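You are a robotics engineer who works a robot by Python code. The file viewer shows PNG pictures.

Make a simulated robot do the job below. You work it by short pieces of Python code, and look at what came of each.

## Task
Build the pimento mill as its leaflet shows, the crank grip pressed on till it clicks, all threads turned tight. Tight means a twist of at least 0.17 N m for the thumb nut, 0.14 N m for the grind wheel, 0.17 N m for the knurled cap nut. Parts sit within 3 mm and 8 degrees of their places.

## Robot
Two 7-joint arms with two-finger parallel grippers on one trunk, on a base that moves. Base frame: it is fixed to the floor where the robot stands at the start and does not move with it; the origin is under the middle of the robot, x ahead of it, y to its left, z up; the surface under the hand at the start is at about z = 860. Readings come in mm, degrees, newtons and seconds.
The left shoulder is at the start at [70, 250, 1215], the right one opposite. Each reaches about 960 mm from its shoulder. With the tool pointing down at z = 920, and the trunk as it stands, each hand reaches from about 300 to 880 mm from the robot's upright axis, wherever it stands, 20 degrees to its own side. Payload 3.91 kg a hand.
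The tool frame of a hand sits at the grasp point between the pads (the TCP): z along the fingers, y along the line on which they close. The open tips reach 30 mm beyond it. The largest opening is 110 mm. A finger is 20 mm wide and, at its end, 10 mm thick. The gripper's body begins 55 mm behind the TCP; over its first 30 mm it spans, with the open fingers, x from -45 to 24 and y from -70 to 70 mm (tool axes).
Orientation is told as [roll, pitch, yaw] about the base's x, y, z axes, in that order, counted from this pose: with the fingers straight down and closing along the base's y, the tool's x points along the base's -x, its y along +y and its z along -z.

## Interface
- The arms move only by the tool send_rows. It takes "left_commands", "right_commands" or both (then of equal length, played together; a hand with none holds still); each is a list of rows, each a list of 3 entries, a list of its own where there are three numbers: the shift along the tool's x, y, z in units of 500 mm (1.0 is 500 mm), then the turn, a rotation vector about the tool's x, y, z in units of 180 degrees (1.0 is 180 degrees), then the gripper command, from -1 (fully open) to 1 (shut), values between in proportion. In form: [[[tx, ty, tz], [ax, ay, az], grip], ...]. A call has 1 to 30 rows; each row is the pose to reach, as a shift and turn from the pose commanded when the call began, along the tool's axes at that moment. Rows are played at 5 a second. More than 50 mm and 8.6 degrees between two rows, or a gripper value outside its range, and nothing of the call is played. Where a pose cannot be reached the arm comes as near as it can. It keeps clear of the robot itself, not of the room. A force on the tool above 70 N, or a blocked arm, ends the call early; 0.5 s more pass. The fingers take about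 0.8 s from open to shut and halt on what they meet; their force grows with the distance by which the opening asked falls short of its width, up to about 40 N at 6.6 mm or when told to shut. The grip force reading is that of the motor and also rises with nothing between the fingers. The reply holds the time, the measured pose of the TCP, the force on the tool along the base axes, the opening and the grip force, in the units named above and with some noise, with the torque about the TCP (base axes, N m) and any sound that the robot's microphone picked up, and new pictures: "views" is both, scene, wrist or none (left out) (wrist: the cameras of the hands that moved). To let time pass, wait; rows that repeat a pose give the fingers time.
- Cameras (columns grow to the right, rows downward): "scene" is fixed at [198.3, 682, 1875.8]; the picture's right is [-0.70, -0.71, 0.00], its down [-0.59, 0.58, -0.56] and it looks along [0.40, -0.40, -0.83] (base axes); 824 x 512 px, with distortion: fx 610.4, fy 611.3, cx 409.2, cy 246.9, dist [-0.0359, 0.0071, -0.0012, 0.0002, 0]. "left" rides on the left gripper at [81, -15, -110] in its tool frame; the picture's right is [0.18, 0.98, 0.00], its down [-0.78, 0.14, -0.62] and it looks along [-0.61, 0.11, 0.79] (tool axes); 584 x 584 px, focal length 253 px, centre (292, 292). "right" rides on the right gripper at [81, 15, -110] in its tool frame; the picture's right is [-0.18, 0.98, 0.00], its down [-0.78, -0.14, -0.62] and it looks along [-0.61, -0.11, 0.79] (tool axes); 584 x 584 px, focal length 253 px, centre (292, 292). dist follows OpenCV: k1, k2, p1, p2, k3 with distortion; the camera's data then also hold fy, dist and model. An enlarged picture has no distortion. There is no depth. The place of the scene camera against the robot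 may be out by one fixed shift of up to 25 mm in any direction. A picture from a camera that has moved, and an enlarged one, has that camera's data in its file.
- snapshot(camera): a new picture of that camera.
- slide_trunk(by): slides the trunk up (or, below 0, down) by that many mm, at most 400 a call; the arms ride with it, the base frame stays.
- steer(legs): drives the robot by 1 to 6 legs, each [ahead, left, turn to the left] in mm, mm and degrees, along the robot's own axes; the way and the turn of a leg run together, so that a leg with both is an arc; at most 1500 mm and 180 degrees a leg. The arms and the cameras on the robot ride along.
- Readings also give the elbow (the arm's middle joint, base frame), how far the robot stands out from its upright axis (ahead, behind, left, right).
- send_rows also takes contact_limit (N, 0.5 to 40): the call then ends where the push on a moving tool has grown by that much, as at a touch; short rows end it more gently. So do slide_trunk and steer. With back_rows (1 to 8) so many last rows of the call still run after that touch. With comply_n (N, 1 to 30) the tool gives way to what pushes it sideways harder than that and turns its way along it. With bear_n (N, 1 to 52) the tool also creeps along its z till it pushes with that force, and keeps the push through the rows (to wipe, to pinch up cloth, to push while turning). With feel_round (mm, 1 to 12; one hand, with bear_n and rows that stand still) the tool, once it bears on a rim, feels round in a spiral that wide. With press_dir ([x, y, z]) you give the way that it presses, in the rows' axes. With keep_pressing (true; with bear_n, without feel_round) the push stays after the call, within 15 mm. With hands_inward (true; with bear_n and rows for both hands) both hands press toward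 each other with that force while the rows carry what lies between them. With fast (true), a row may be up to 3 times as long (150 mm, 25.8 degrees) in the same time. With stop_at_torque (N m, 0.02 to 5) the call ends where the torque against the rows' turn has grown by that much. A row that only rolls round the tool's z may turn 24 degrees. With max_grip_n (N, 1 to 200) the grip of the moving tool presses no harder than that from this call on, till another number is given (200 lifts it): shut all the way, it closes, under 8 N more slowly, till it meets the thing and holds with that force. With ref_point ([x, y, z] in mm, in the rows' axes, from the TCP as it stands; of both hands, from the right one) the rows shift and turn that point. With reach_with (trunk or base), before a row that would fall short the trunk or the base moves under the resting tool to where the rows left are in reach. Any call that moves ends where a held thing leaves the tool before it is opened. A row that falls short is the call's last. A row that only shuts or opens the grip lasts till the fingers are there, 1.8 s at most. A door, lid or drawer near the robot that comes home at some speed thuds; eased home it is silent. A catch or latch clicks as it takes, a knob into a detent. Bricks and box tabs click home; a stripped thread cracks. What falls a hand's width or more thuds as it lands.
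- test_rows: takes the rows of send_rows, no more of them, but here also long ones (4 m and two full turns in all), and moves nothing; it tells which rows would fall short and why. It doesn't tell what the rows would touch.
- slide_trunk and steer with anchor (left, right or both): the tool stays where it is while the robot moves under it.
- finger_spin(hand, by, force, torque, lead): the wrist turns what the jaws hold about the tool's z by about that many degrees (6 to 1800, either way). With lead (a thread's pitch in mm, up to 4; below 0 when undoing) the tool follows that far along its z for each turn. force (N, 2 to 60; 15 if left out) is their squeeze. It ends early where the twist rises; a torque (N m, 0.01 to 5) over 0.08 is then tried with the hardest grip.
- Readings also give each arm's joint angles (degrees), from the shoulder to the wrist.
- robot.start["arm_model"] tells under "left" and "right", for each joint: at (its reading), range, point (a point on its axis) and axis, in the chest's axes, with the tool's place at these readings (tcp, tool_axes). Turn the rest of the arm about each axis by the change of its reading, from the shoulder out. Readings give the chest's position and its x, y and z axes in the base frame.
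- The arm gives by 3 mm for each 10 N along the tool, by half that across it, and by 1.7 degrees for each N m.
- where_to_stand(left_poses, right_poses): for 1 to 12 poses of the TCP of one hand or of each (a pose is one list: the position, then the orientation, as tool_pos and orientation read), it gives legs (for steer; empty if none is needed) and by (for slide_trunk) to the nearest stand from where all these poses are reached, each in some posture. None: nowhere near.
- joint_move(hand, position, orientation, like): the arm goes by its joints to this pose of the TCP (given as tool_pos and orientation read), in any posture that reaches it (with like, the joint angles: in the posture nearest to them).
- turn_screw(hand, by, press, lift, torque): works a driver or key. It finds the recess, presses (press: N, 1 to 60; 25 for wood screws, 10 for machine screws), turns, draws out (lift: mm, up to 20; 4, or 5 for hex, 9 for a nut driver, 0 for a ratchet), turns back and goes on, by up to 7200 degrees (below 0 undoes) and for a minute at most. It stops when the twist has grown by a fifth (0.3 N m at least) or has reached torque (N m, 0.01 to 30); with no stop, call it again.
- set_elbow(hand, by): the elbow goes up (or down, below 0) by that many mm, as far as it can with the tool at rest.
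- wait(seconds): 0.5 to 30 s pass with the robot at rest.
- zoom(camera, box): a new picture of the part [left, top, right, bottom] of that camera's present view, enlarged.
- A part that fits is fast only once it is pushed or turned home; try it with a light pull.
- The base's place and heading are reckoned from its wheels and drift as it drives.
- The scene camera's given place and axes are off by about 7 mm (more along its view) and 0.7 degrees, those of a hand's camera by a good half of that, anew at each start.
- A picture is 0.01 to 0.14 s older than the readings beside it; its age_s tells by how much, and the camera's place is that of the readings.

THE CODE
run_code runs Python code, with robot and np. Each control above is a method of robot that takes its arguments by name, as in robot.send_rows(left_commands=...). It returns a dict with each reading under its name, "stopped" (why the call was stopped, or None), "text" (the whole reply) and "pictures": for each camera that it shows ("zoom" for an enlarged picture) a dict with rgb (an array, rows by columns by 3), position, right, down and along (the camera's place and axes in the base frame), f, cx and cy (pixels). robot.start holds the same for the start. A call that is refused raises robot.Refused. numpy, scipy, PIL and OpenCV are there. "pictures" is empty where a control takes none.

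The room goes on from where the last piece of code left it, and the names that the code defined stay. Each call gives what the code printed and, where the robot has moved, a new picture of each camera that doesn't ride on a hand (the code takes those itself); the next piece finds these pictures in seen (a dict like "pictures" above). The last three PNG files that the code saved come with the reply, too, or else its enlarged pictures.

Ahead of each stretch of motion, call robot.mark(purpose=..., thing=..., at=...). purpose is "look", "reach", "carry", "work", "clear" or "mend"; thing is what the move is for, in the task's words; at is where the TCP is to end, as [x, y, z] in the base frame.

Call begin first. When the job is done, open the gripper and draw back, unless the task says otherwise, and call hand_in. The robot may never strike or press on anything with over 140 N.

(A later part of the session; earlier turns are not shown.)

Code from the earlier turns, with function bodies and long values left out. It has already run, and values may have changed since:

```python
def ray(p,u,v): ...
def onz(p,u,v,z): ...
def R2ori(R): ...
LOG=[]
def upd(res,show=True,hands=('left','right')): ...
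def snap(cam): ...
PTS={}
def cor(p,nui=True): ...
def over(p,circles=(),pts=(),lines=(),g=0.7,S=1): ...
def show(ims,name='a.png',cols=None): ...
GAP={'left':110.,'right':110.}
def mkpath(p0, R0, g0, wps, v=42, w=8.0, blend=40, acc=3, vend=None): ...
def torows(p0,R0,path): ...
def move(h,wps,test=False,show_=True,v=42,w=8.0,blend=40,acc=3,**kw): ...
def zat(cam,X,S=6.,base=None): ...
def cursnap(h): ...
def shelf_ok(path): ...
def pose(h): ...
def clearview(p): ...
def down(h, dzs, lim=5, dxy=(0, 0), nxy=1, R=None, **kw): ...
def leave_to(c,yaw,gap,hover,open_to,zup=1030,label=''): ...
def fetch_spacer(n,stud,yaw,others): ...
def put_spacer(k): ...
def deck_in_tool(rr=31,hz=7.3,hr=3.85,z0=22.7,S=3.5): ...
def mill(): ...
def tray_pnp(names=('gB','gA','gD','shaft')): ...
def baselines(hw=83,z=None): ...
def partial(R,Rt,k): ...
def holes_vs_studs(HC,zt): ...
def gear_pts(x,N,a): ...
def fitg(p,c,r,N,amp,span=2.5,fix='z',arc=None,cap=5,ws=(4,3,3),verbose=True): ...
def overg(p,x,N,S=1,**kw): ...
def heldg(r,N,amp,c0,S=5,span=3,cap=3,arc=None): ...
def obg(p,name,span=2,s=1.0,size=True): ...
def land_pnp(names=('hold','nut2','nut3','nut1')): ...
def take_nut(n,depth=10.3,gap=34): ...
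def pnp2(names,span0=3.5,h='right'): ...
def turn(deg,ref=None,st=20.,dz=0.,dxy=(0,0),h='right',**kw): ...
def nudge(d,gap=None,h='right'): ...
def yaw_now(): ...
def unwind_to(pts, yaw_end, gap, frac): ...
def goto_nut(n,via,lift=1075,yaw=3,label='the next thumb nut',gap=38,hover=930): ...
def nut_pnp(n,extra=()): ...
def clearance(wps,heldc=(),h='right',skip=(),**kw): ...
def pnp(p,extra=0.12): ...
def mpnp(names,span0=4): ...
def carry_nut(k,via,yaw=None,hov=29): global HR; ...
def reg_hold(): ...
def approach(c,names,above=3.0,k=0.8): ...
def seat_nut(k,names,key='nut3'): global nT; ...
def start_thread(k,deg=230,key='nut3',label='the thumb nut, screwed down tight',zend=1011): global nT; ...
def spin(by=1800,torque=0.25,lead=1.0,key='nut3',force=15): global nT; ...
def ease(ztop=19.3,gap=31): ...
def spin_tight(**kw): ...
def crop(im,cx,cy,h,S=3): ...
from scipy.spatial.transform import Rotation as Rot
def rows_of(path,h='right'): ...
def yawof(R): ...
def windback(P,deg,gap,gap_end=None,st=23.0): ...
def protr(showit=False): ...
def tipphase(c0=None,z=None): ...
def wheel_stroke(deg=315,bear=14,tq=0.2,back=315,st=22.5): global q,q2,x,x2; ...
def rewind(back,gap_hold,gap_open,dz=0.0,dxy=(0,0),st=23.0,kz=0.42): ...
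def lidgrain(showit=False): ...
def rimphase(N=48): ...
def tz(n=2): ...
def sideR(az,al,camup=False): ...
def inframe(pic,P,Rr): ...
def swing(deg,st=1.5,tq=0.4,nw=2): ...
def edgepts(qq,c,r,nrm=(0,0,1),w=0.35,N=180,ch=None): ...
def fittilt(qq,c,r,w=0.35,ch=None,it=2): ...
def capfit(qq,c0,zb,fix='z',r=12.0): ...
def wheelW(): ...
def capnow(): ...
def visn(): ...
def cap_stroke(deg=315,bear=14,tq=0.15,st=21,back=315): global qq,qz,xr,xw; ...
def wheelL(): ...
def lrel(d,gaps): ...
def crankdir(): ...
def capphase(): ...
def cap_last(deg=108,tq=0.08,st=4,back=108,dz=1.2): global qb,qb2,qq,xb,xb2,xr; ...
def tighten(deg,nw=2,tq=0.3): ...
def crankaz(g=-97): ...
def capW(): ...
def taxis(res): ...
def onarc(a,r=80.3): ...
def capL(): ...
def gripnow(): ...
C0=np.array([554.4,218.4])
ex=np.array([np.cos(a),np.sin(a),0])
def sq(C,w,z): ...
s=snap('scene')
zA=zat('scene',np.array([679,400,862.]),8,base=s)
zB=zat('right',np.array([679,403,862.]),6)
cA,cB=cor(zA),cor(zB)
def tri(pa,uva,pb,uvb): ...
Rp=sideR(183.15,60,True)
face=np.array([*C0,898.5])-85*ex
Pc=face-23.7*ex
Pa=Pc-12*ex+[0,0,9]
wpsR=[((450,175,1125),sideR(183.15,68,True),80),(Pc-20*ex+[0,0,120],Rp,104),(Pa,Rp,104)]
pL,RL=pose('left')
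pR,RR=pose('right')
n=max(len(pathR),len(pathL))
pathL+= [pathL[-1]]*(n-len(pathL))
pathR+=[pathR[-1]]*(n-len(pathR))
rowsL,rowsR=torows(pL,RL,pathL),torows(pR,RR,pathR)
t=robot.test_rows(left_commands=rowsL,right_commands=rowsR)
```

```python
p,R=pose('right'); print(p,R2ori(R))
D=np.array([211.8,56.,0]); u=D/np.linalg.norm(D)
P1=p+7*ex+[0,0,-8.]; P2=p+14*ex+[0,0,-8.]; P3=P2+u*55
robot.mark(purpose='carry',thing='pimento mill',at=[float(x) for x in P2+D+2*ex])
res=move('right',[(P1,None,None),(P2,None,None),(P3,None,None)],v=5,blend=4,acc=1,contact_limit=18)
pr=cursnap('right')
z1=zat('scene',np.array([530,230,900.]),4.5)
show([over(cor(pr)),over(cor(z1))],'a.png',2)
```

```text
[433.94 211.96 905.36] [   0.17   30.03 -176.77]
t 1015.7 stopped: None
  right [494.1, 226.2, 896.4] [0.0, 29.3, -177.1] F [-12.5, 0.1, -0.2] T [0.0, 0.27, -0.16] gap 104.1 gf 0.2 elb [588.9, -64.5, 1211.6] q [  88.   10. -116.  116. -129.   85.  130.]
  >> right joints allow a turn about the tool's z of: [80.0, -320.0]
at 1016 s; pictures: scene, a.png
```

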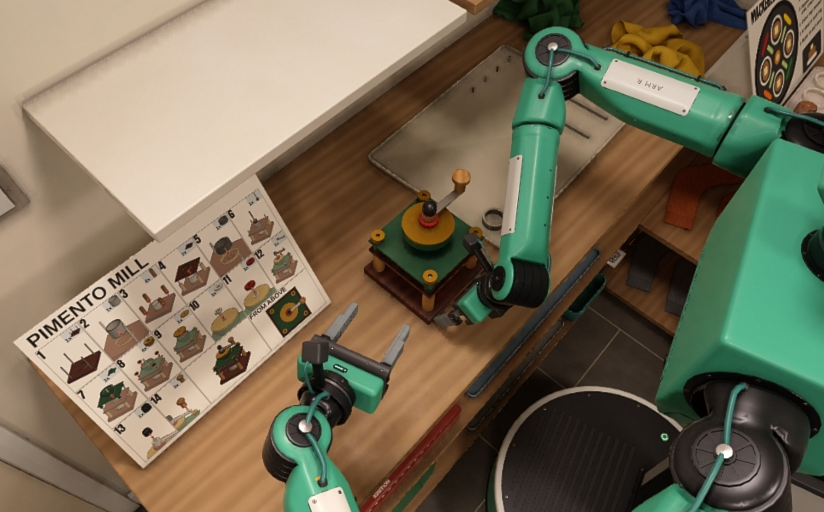

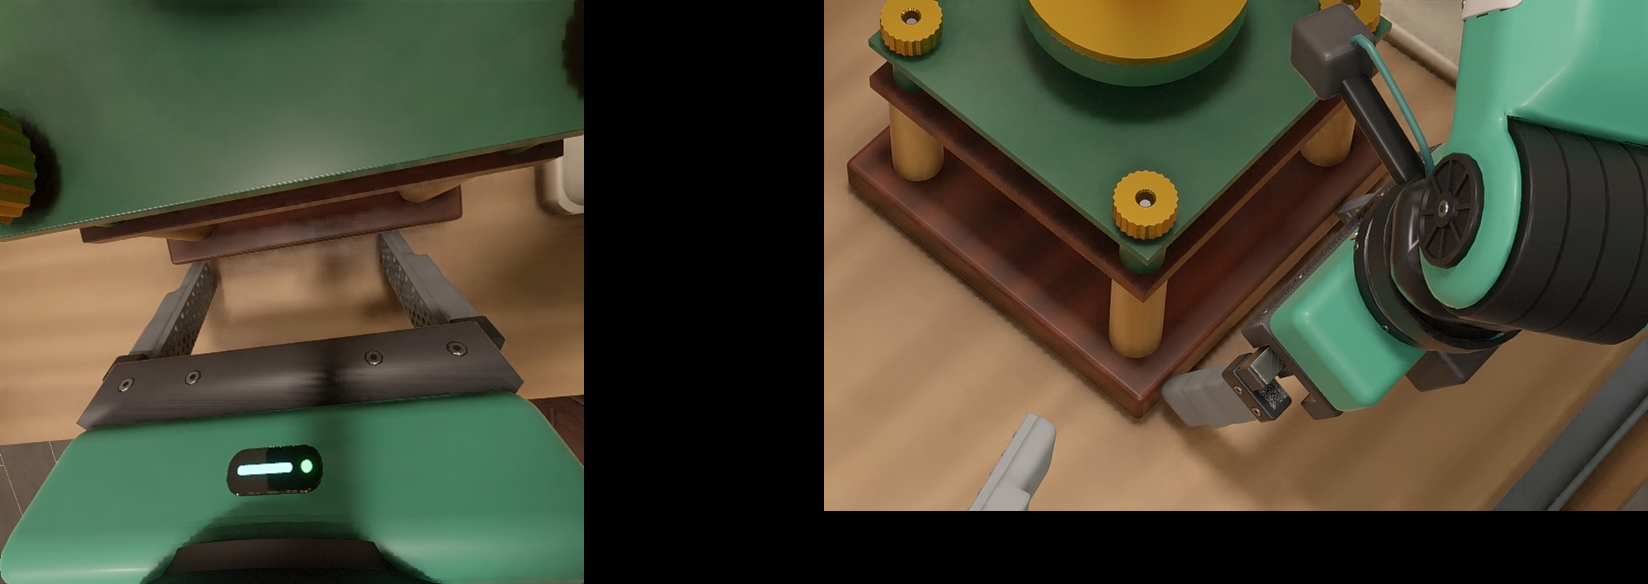

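```python
z1=zat('scene',np.array([600,222,985.]),5); c1=cor(z1)
pts=[np.array(PTS[n])+[47,3,0] for n in('nFL','nFR','nNL','nNR')]
show([over(c1,[[*q,12.5] for q in pts],S=2)],'a.png')
```

```text
at 1016 s; pictures: a.png
```

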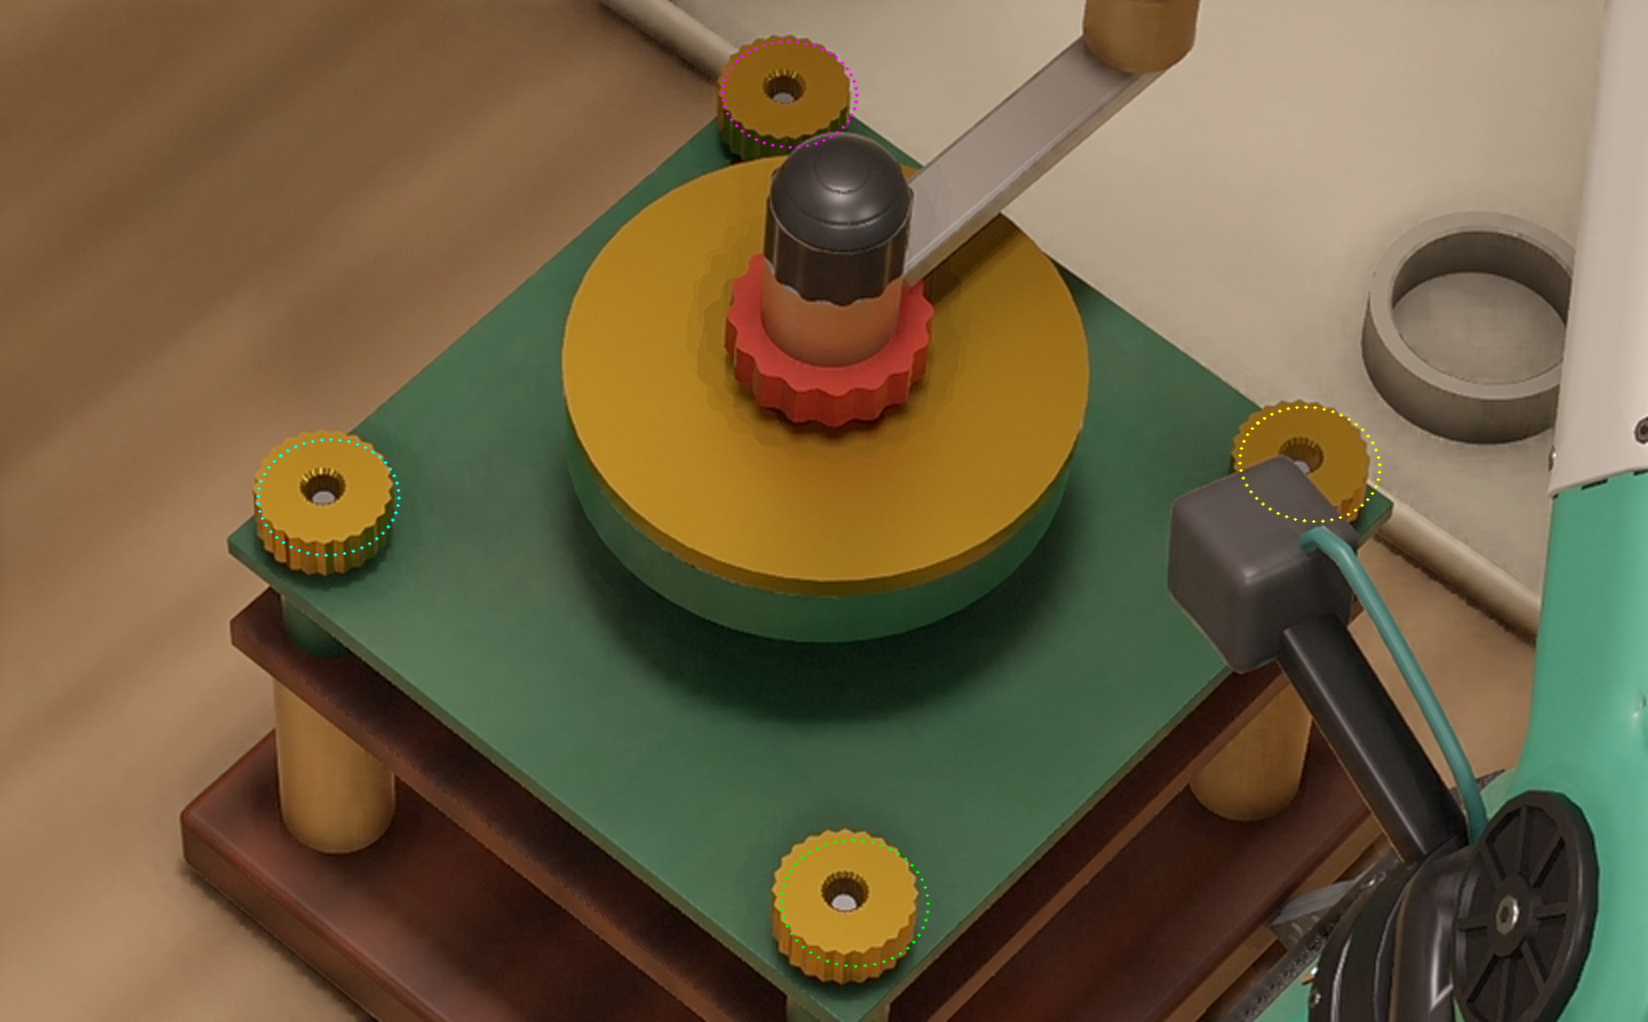

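```python
def nuts_from(c,uvs,S=2):
    P=np.array([onz(c,u/S,v/S,992.4) for u,v in uvs]); return P
P=nuts_from(c1,[(323,487),(784,87),(845,890),(1300,456)])
Cn=P.mean(0); yawn=np.degrees(np.arctan2(*((P[0]+P[1]-P[2]-P[3])[[1,0]]))); print(Cn,yawn)
p,R=pose('right'); print(p,R2ori(R))
def steerpath(Cn,yaw0,p,R,segs,ds=5.,lat0=None,latlen=45.):
    h=lambda y:np.array([np.cos(np.radians(y)),np.sin(np.radians(y)),0]); l=lambda y:h(y+90)
    rel=p-Cn; al=rel@h(yaw0); la=rel@l(yaw0); c=Cn.copy(); y=yaw0; out=[]; s=0
    for L,y1 in segs:
        n=int(round(L/ds)); dy=(y1-y)/n
        for i in range(n):
            c=c+h(y+dy/2)*L/n; y+=dy; s+=L/n
            q=c+al*h(y)+la*max(0,1-s/latlen)*l(y); q[2]=p[2]
            out.append((q,Rot.from_euler('z',y-yaw0,degrees=True).as_matrix()@R,GAP['right']))
    return out,c,y
path,cE,yE=steerpath(Cn,yawn,p,R,[(55,20),(45,20)],ds=5)
print(len(path),cE,yE,path[-1][0])
t=robot.test_rows(right_commands=torows(p,R,path));print(t['text'])
if 'every row is in reach' in t['text']:
    res=upd(robot.send_rows(right_commands=torows(p,R,path),contact_limit=15),hands=('right',))
    pr=cursnap('right')
    z1=zat('scene',np.array([cE[0],cE[1],975.]),4); c1=cor(z1)
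    a=np.radians(yE); hx=np.array([np.cos(a),np.sin(a),0]); hy=np.array([-np.sin(a),np.cos(a),0])
    pts=[cE+62*sx*hx+62*sy*hy for sx,sy in((1,1),(1,-1),(-1,1),(-1,-1))]
    show([over(c1,[[*q,12.5] for q in pts]),over(cor(pr))],'a.png',2)
```

```text
[603.88 220.98 992.4 ] 3.0682634431988363
[493.37 227.1  899.02] [  -0.06   29.26 -177.08]
20 [699.86 247.33 992.4 ] 19.999999999999996 [596.47 209.7  899.02]
every row is in reach
t 1020.4 stopped: stopped in row 18 (right hand): the force on the tool changed by as much as was asked; the commanded pose now lies on the row's line, as far along as the tool got
  right [580.6, 200.9, 899.1] [0.1, 29.8, -160.0] F [0.1, -0.2, 0.3] T [0.0, 0.02, 0.01] gap 104.1 gf 0.0 elb [595.3, -142.5, 1246.0] q [  93.   20. -121.  115. -133.   67.  108.]
  >> right joints allow a turn about the tool's z of: [110.0, -300.0]
  >> stopped in row 18 (right hand): the force on the tool changed by as much as was asked; the commanded pose now lies on the row's line, as far along as the tool got
at 1020 s; pictures: scene, a.png
```

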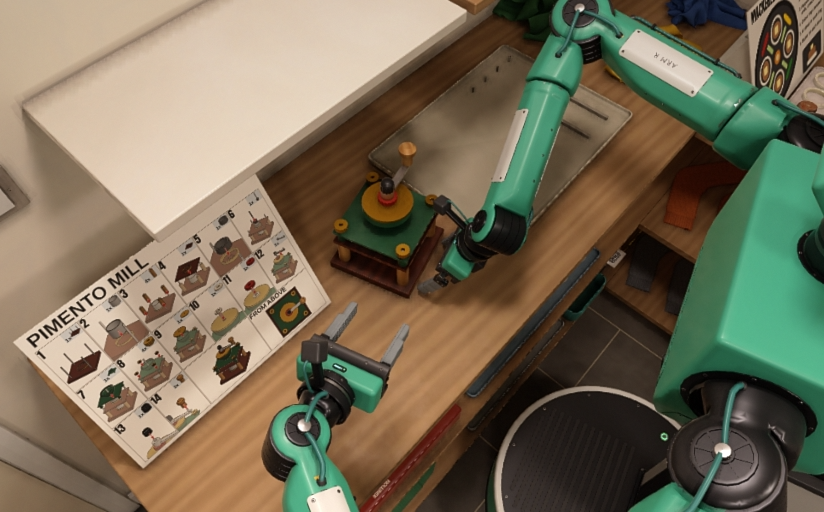

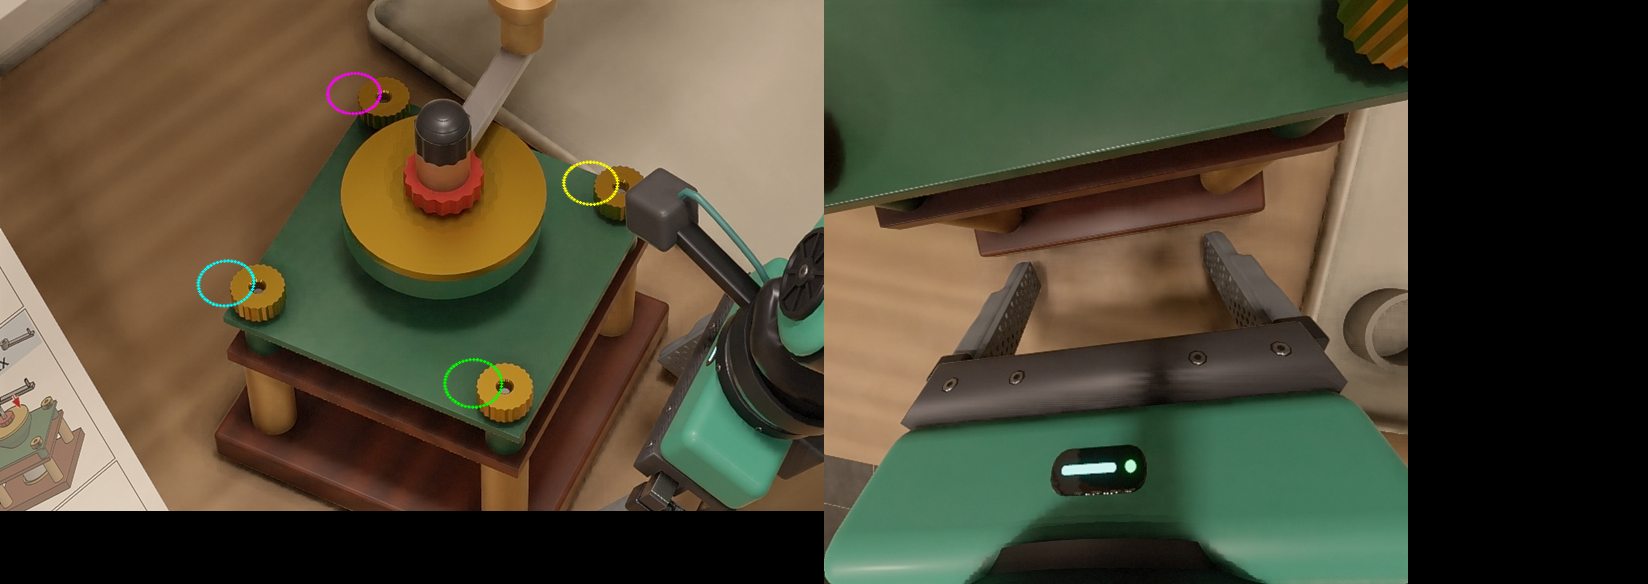

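```python
print(res['text'])
P=nuts_from(c1,[(258,286),(384,96),(505,386),(620,186)],S=1)
Cn=P.mean(0); yawn=np.degrees(np.arctan2(*((P[0]+P[1]-P[2]-P[3])[[1,0]]))); print(P,Cn,yawn)
p,R=pose('right'); print(p,R2ori(R))
zA=zat('scene',np.array([700,238,930.]),2.8); zB=zat('scene',np.array([620,-140,1246.]),2.8)
pl=snap('left')
show([over(cor(zA)),over(cor(zB)),over(cor(pl)),over(cor(zat('left',np.array([700,238,930.]),3)))],'a.png',2)
```

```text
time: 1020.4
left_tool_pos: [481.1, 464.6, 1125.4]
left_orientation: [0.5, 74.8, 110.8]
left_ft_force: [1.0, 0.3, 0.5]
left_ft_torque: [0.03, 0.0, 0.0]
left_finger_gap: 70.0
left_grasp_force: 0.1
left_joint angles: [62.9, 72.9, -66.6, 111.5, -28.1, 51.4, -77.1]
left_elbow: [58.9, 743.3, 1178.1]
right_tool_pos: [580.6, 200.9, 899.1]
right_orientation: [0.1, 29.8, -160.0]
right_ft_force: [0.1, -0.2, 0.3]
right_ft_torque: [0.0, 0.02, 0.01]
right_finger_gap: 104.1
right_grasp_force: 0.0
right_joint angles: [93.2, 20.4, -121.0, 114.6, -133.2, 67.2, 107.5]
right_elbow: [595.3, -142.5, 1246.0]
right joints allow a turn about the tool's z of: [110.0, -300.0]
trunk travel left (down, up): [-668.0, 272.0]
robot x, y, heading: [56.3, 89.4, 17.0]
stands out: [569.0, 290.0, 706.0, 450.0]
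chest position: [58.6, 88.3, 1231.8]
chest axes: [[0.9564, 0.2921, -0.0034], [-0.2921, 0.9564, -0.0012], [0.0029, 0.0021, 1.0]]
stopped in row 18 (right hand): the force on the tool changed by as much as was asked; the commanded pose now lies on the row's line, as far along as the tool got
[[725.82 317.52 992.4 ]
 [768.27 201.12 992.4 ]
 [609.7  275.43 992.4 ]
 [652.18 159.3  992.4 ]] [689.   238.34 992.4 ] 19.869612827887046
[579.53 200.7  901.11] [   0.08   29.81 -159.97]
at 1020 s; pictures: a.png
```

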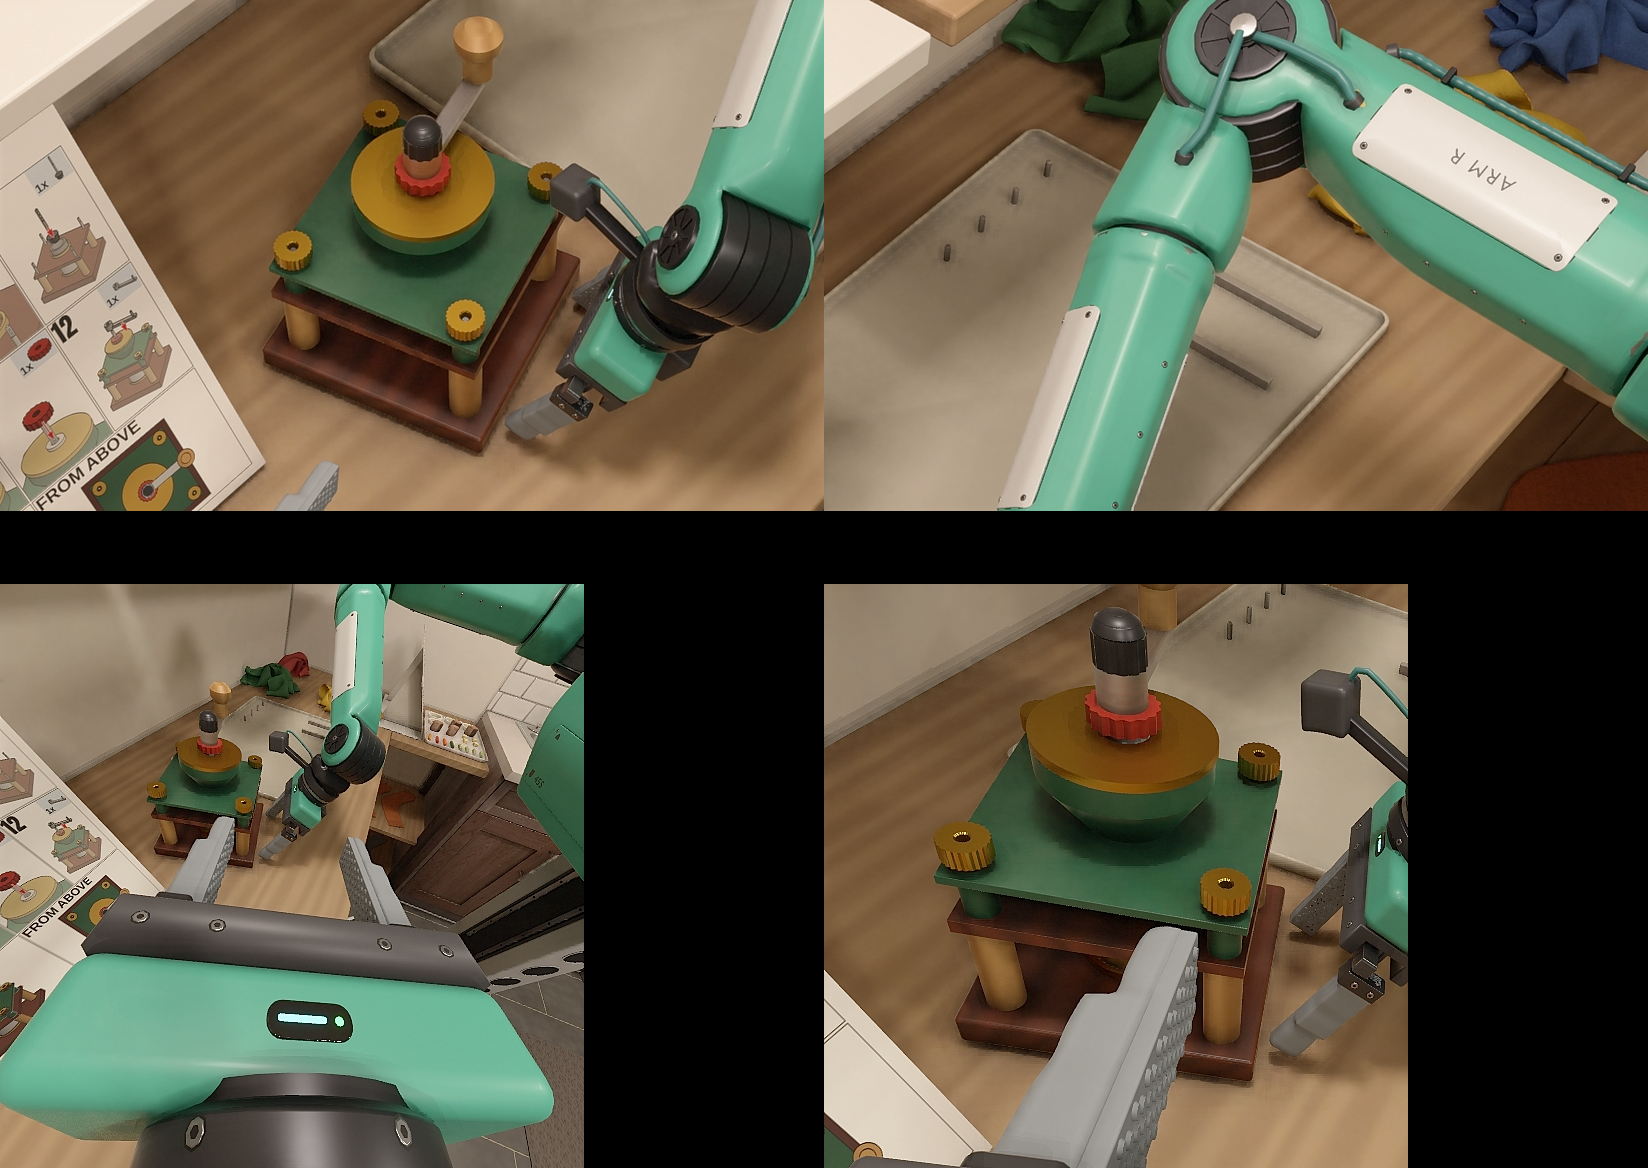

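```python
hd=np.array([np.cos(np.radians(yawn)),np.sin(np.radians(yawn)),0])
gapd=-(p-Cn)@hd-107.0; print('to touch',gapd)
p1=p+gapd*hd+[0,0,-2.0]
path0=[(p+(p1-p)*k/2,R,104) for k in (1,2)]
path,cE,yE=steerpath(Cn,yawn,p1,R,[(10,22),(30,22),(45,6)],ds=5)
path=path0+path
print(len(path),cE,yE,path[-1][0], shelf_ok(path))
t=robot.test_rows(right_commands=torows(p,R,path));print(t['text'])
if 'every row is in reach' in t['text']:
    robot.mark(purpose='carry',thing='pimento mill',at=[float(x) for x in path[-1][0]])
    res=upd(robot.send_rows(right_commands=torows(p,R,path),contact_limit=30),hands=('right',))
    pr=cursnap('right')
    z1=zat('scene',np.array([cE[0],cE[1],975.]),3.5); c1=cor(z1)
    a=np.radians(yE); hx=np.array([np.cos(a),np.sin(a),0]); hy=np.array([-np.sin(a),np.cos(a),0])
    pts=[cE+62*sx*hx+62*sy*hy for sx,sy in((1,1),(1,-1),(-1,1),(-1,-1))]
    show([over(c1,[[*q,12.5] for q in pts]),over(cor(pr))],'a.png',2)
```

```text
to touch 8.742352527499179
19 [769.67 264.01 992.4 ] 5.999999999999995 [663.26 252.82 899.11] []
every row is in reach
t 1025.1 stopped: None
  right [659.6, 253.4, 896.1] [0.3, 29.7, -173.0] F [-9.8, -0.2, -0.4] T [-0.02, 0.21, 0.21] gap 104.1 gf 0.1 elb [596.1, -88.0, 1229.6] q [  91.   13. -118.   95. -124.   68.  106.]
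  >> right joints allow a turn about the tool's z of: [100.0, -290.0]
at 1025 s; pictures: scene, a.png
```

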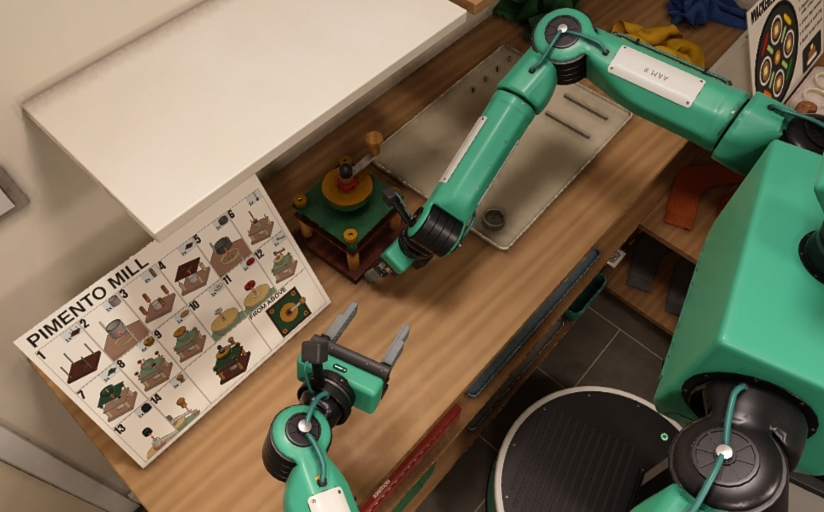

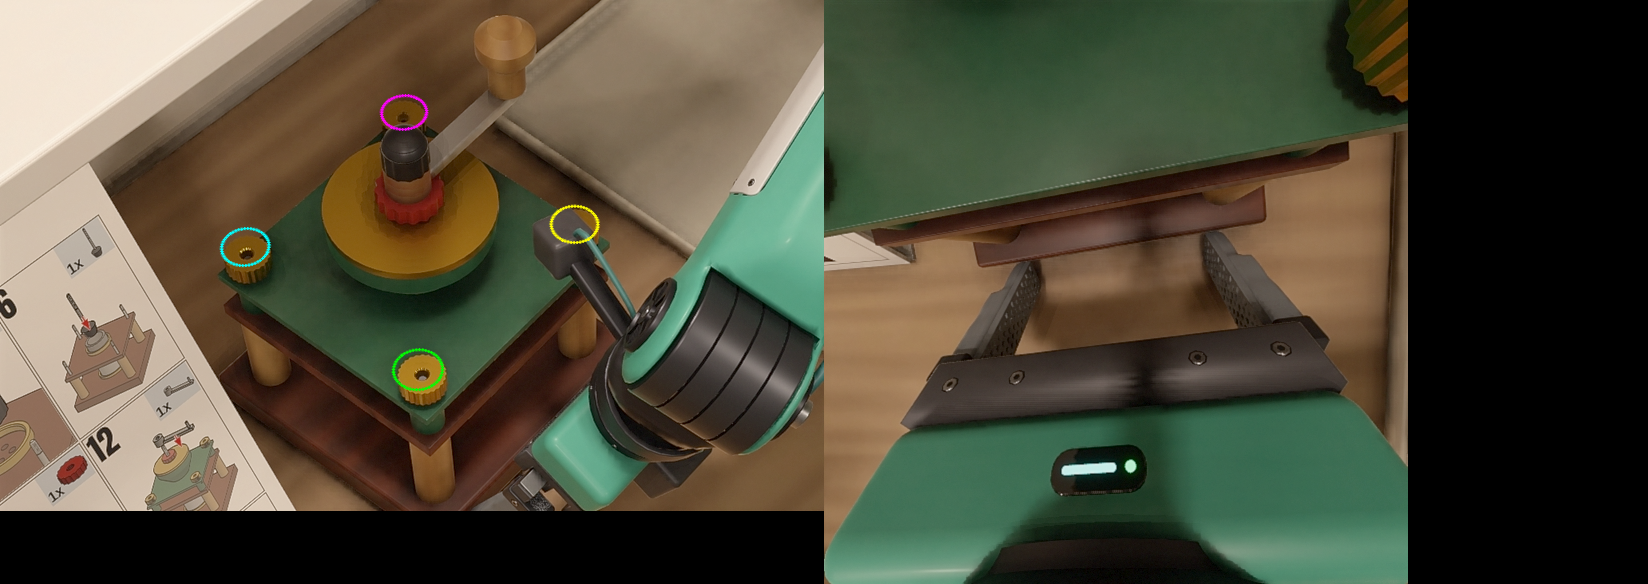

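```python
p,R=pose('right')
hd=np.array([np.cos(np.radians(7)),np.sin(np.radians(7)),0])
end=np.array([560,190,1075.])
robot.mark(purpose='clear',thing='pimento mill',at=[float(x) for x in end])
res=move('right',[(p-50*hd+[0,0,20],None,None),(end,sideR(190,55,True),110)],v=34,blend=40,acc=3)
s=snap('scene')
z1=zat('scene',np.array([766,255,985.]),3.2,base=s); c1=cor(z1)
zl=zat('left',np.array([766,255,975.]),3); zr=cursnap('right')
show([over(c1,S=2)],'a.png')
show([over(cor(zl)),over(cor(zr))],'b.png',2)
```

```text
t 1027.3 stopped: None
  right [565.0, 189.2, 1073.5] [0.1, 35.4, -170.5] F [-0.5, -0.5, 0.7] T [-0.01, -0.01, 0.0] gap 108.2 gf 0.0 elb [577.5, -158.2, 1350.5] q [ 110.   22. -110.  124. -116.   82.  113.]
  >> right joints allow a turn about the tool's z of: [80.0, -300.0]
at 1027 s; pictures: scene, a.png, b.png
```

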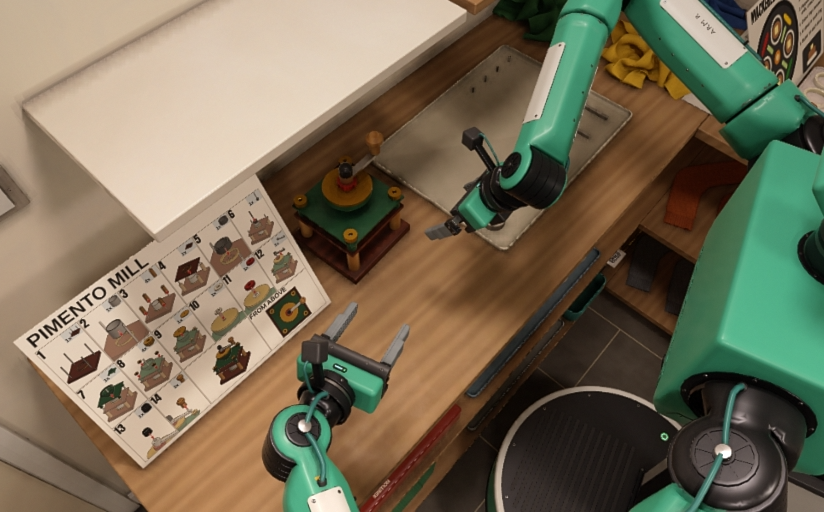

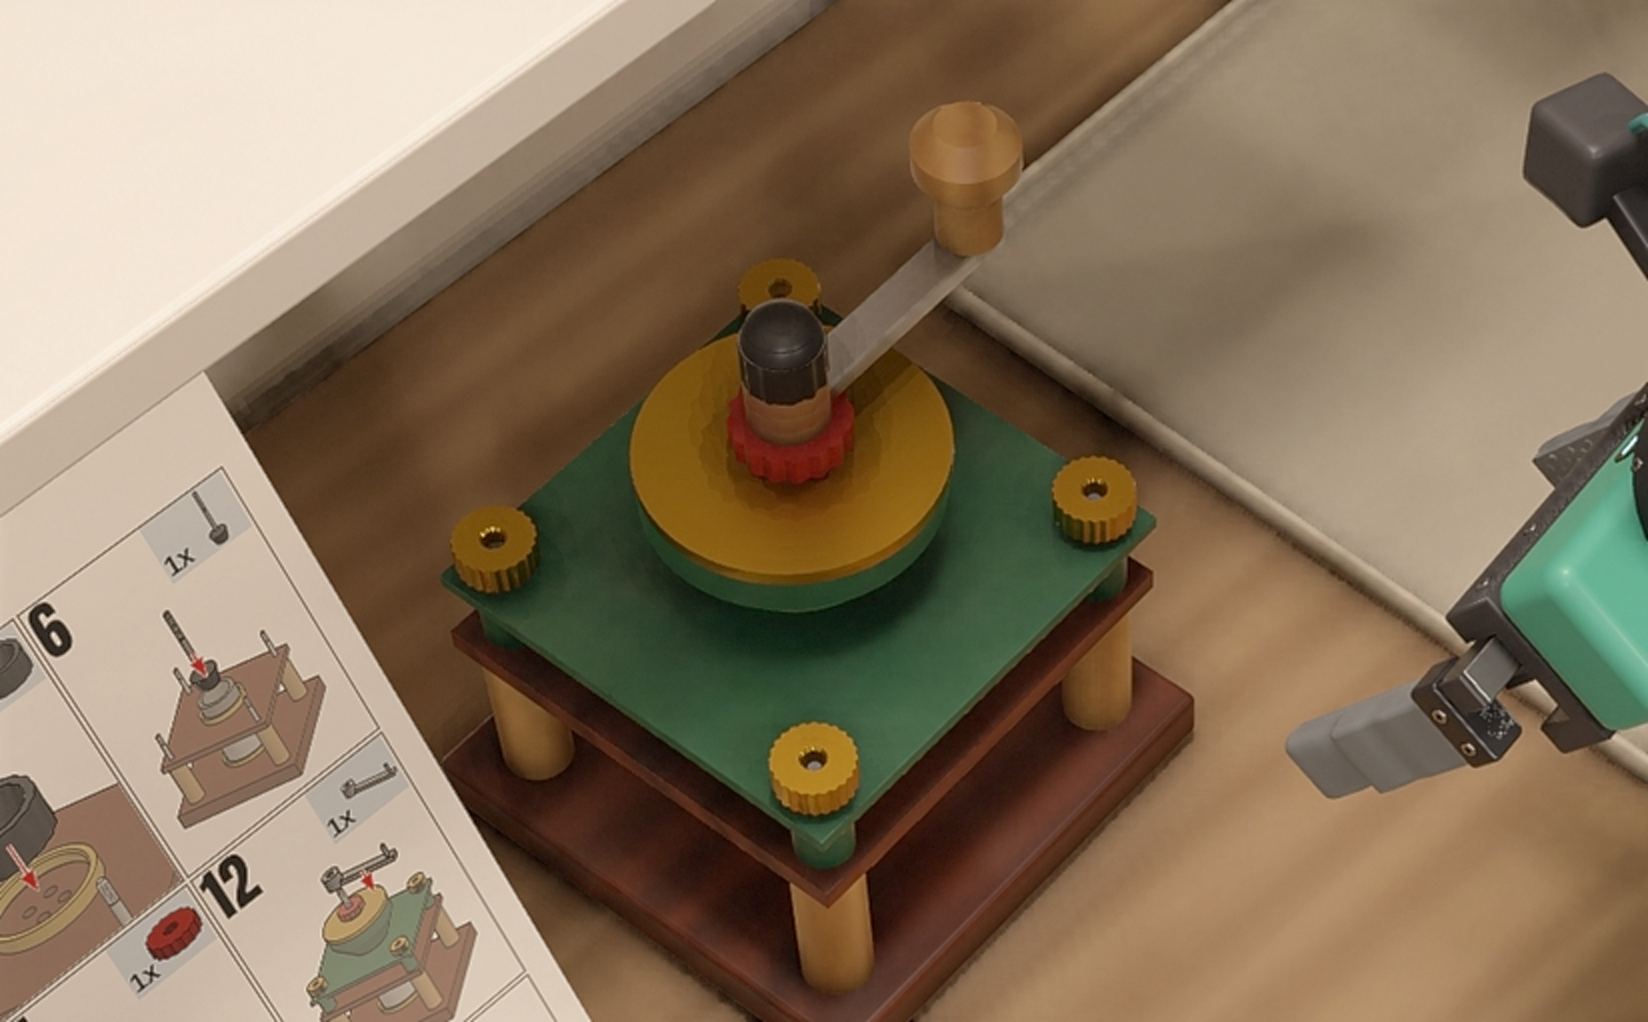

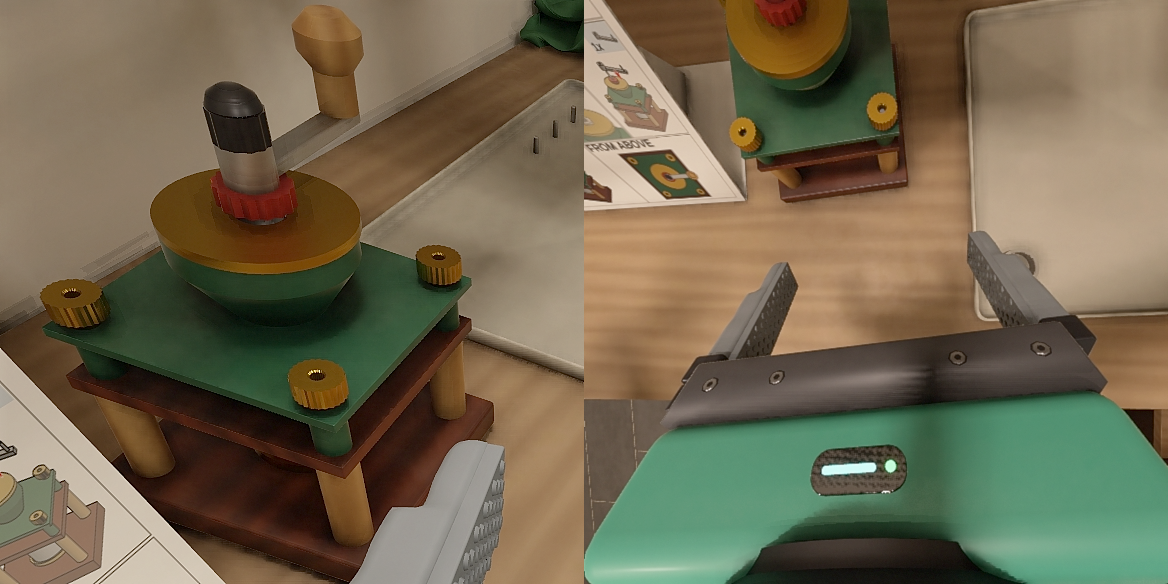

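```python
P=nuts_from(c1,[(493,538),(779,288),(814,760),(1094,489)],S=2)
Cn=P.mean(0); yawn=np.degrees(np.arctan2(*((P[0]+P[1]-P[2]-P[3])[[1,0]]))); print(Cn,yawn)
g=onz(c1,965/2,124/2,1087.3); d=g-Cn; print('grip',g,'r',np.hypot(*d[:2]),'az rel base',np.degrees(np.arctan2(d[1],d[0]))-yawn)
za=zat('left',np.array([Cn[0],Cn[1],895.]),6); zb=zat('right',np.array([Cn[0],Cn[1],895.]),5); zc=zat('left',np.array([Cn[0]+5,Cn[1]-35,1055.]),6)
show([over(cor(za),[[Cn[0],Cn[1],890.1,30]],g=0.45),over(cor(zb),g=0.45),over(cor(zc),g=0.6)],'a.png',3)
```

```text
[766.72 265.62 992.4 ] 6.7685830477247615
grip [ 776.8   184.51 1087.3 ] r 81.73063828710762 az rel base -89.68378586804303
at 1027 s; pictures: a.png
```

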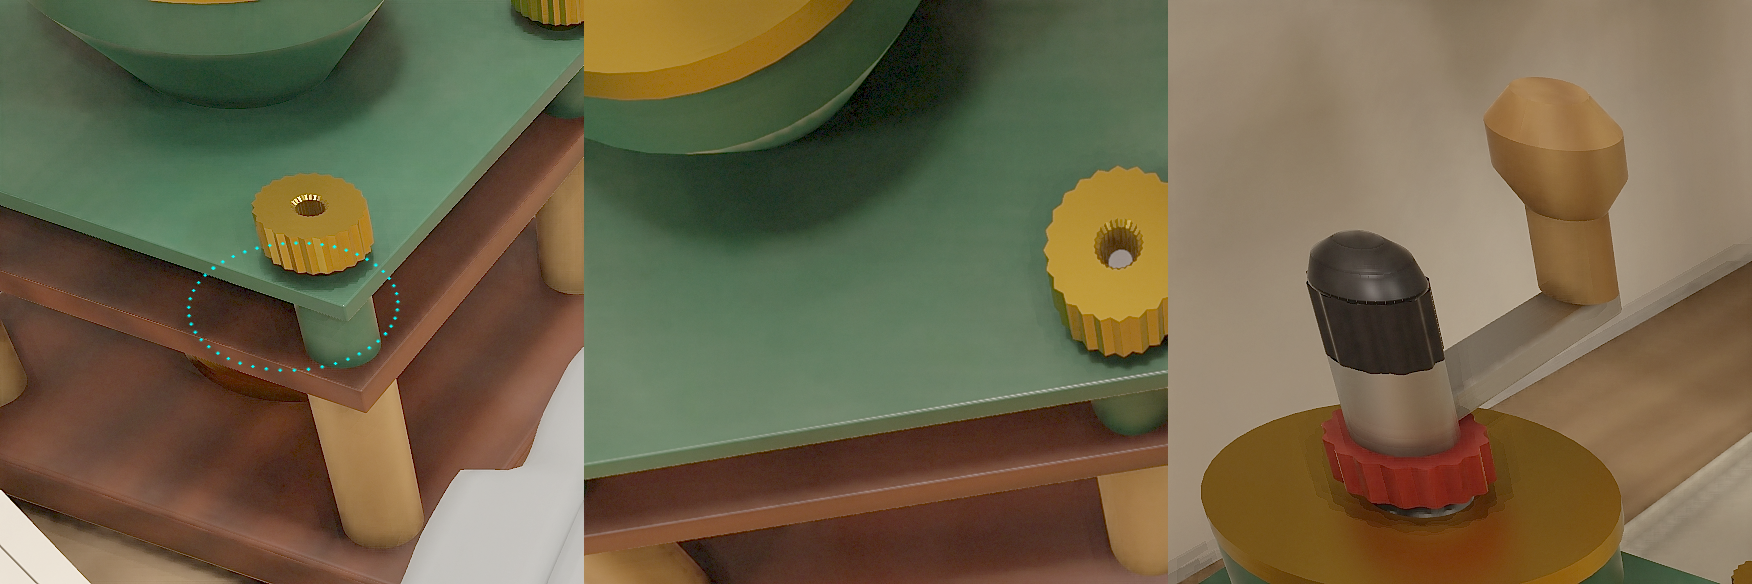

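Request:
hand_in()

```text
Handed in.
```

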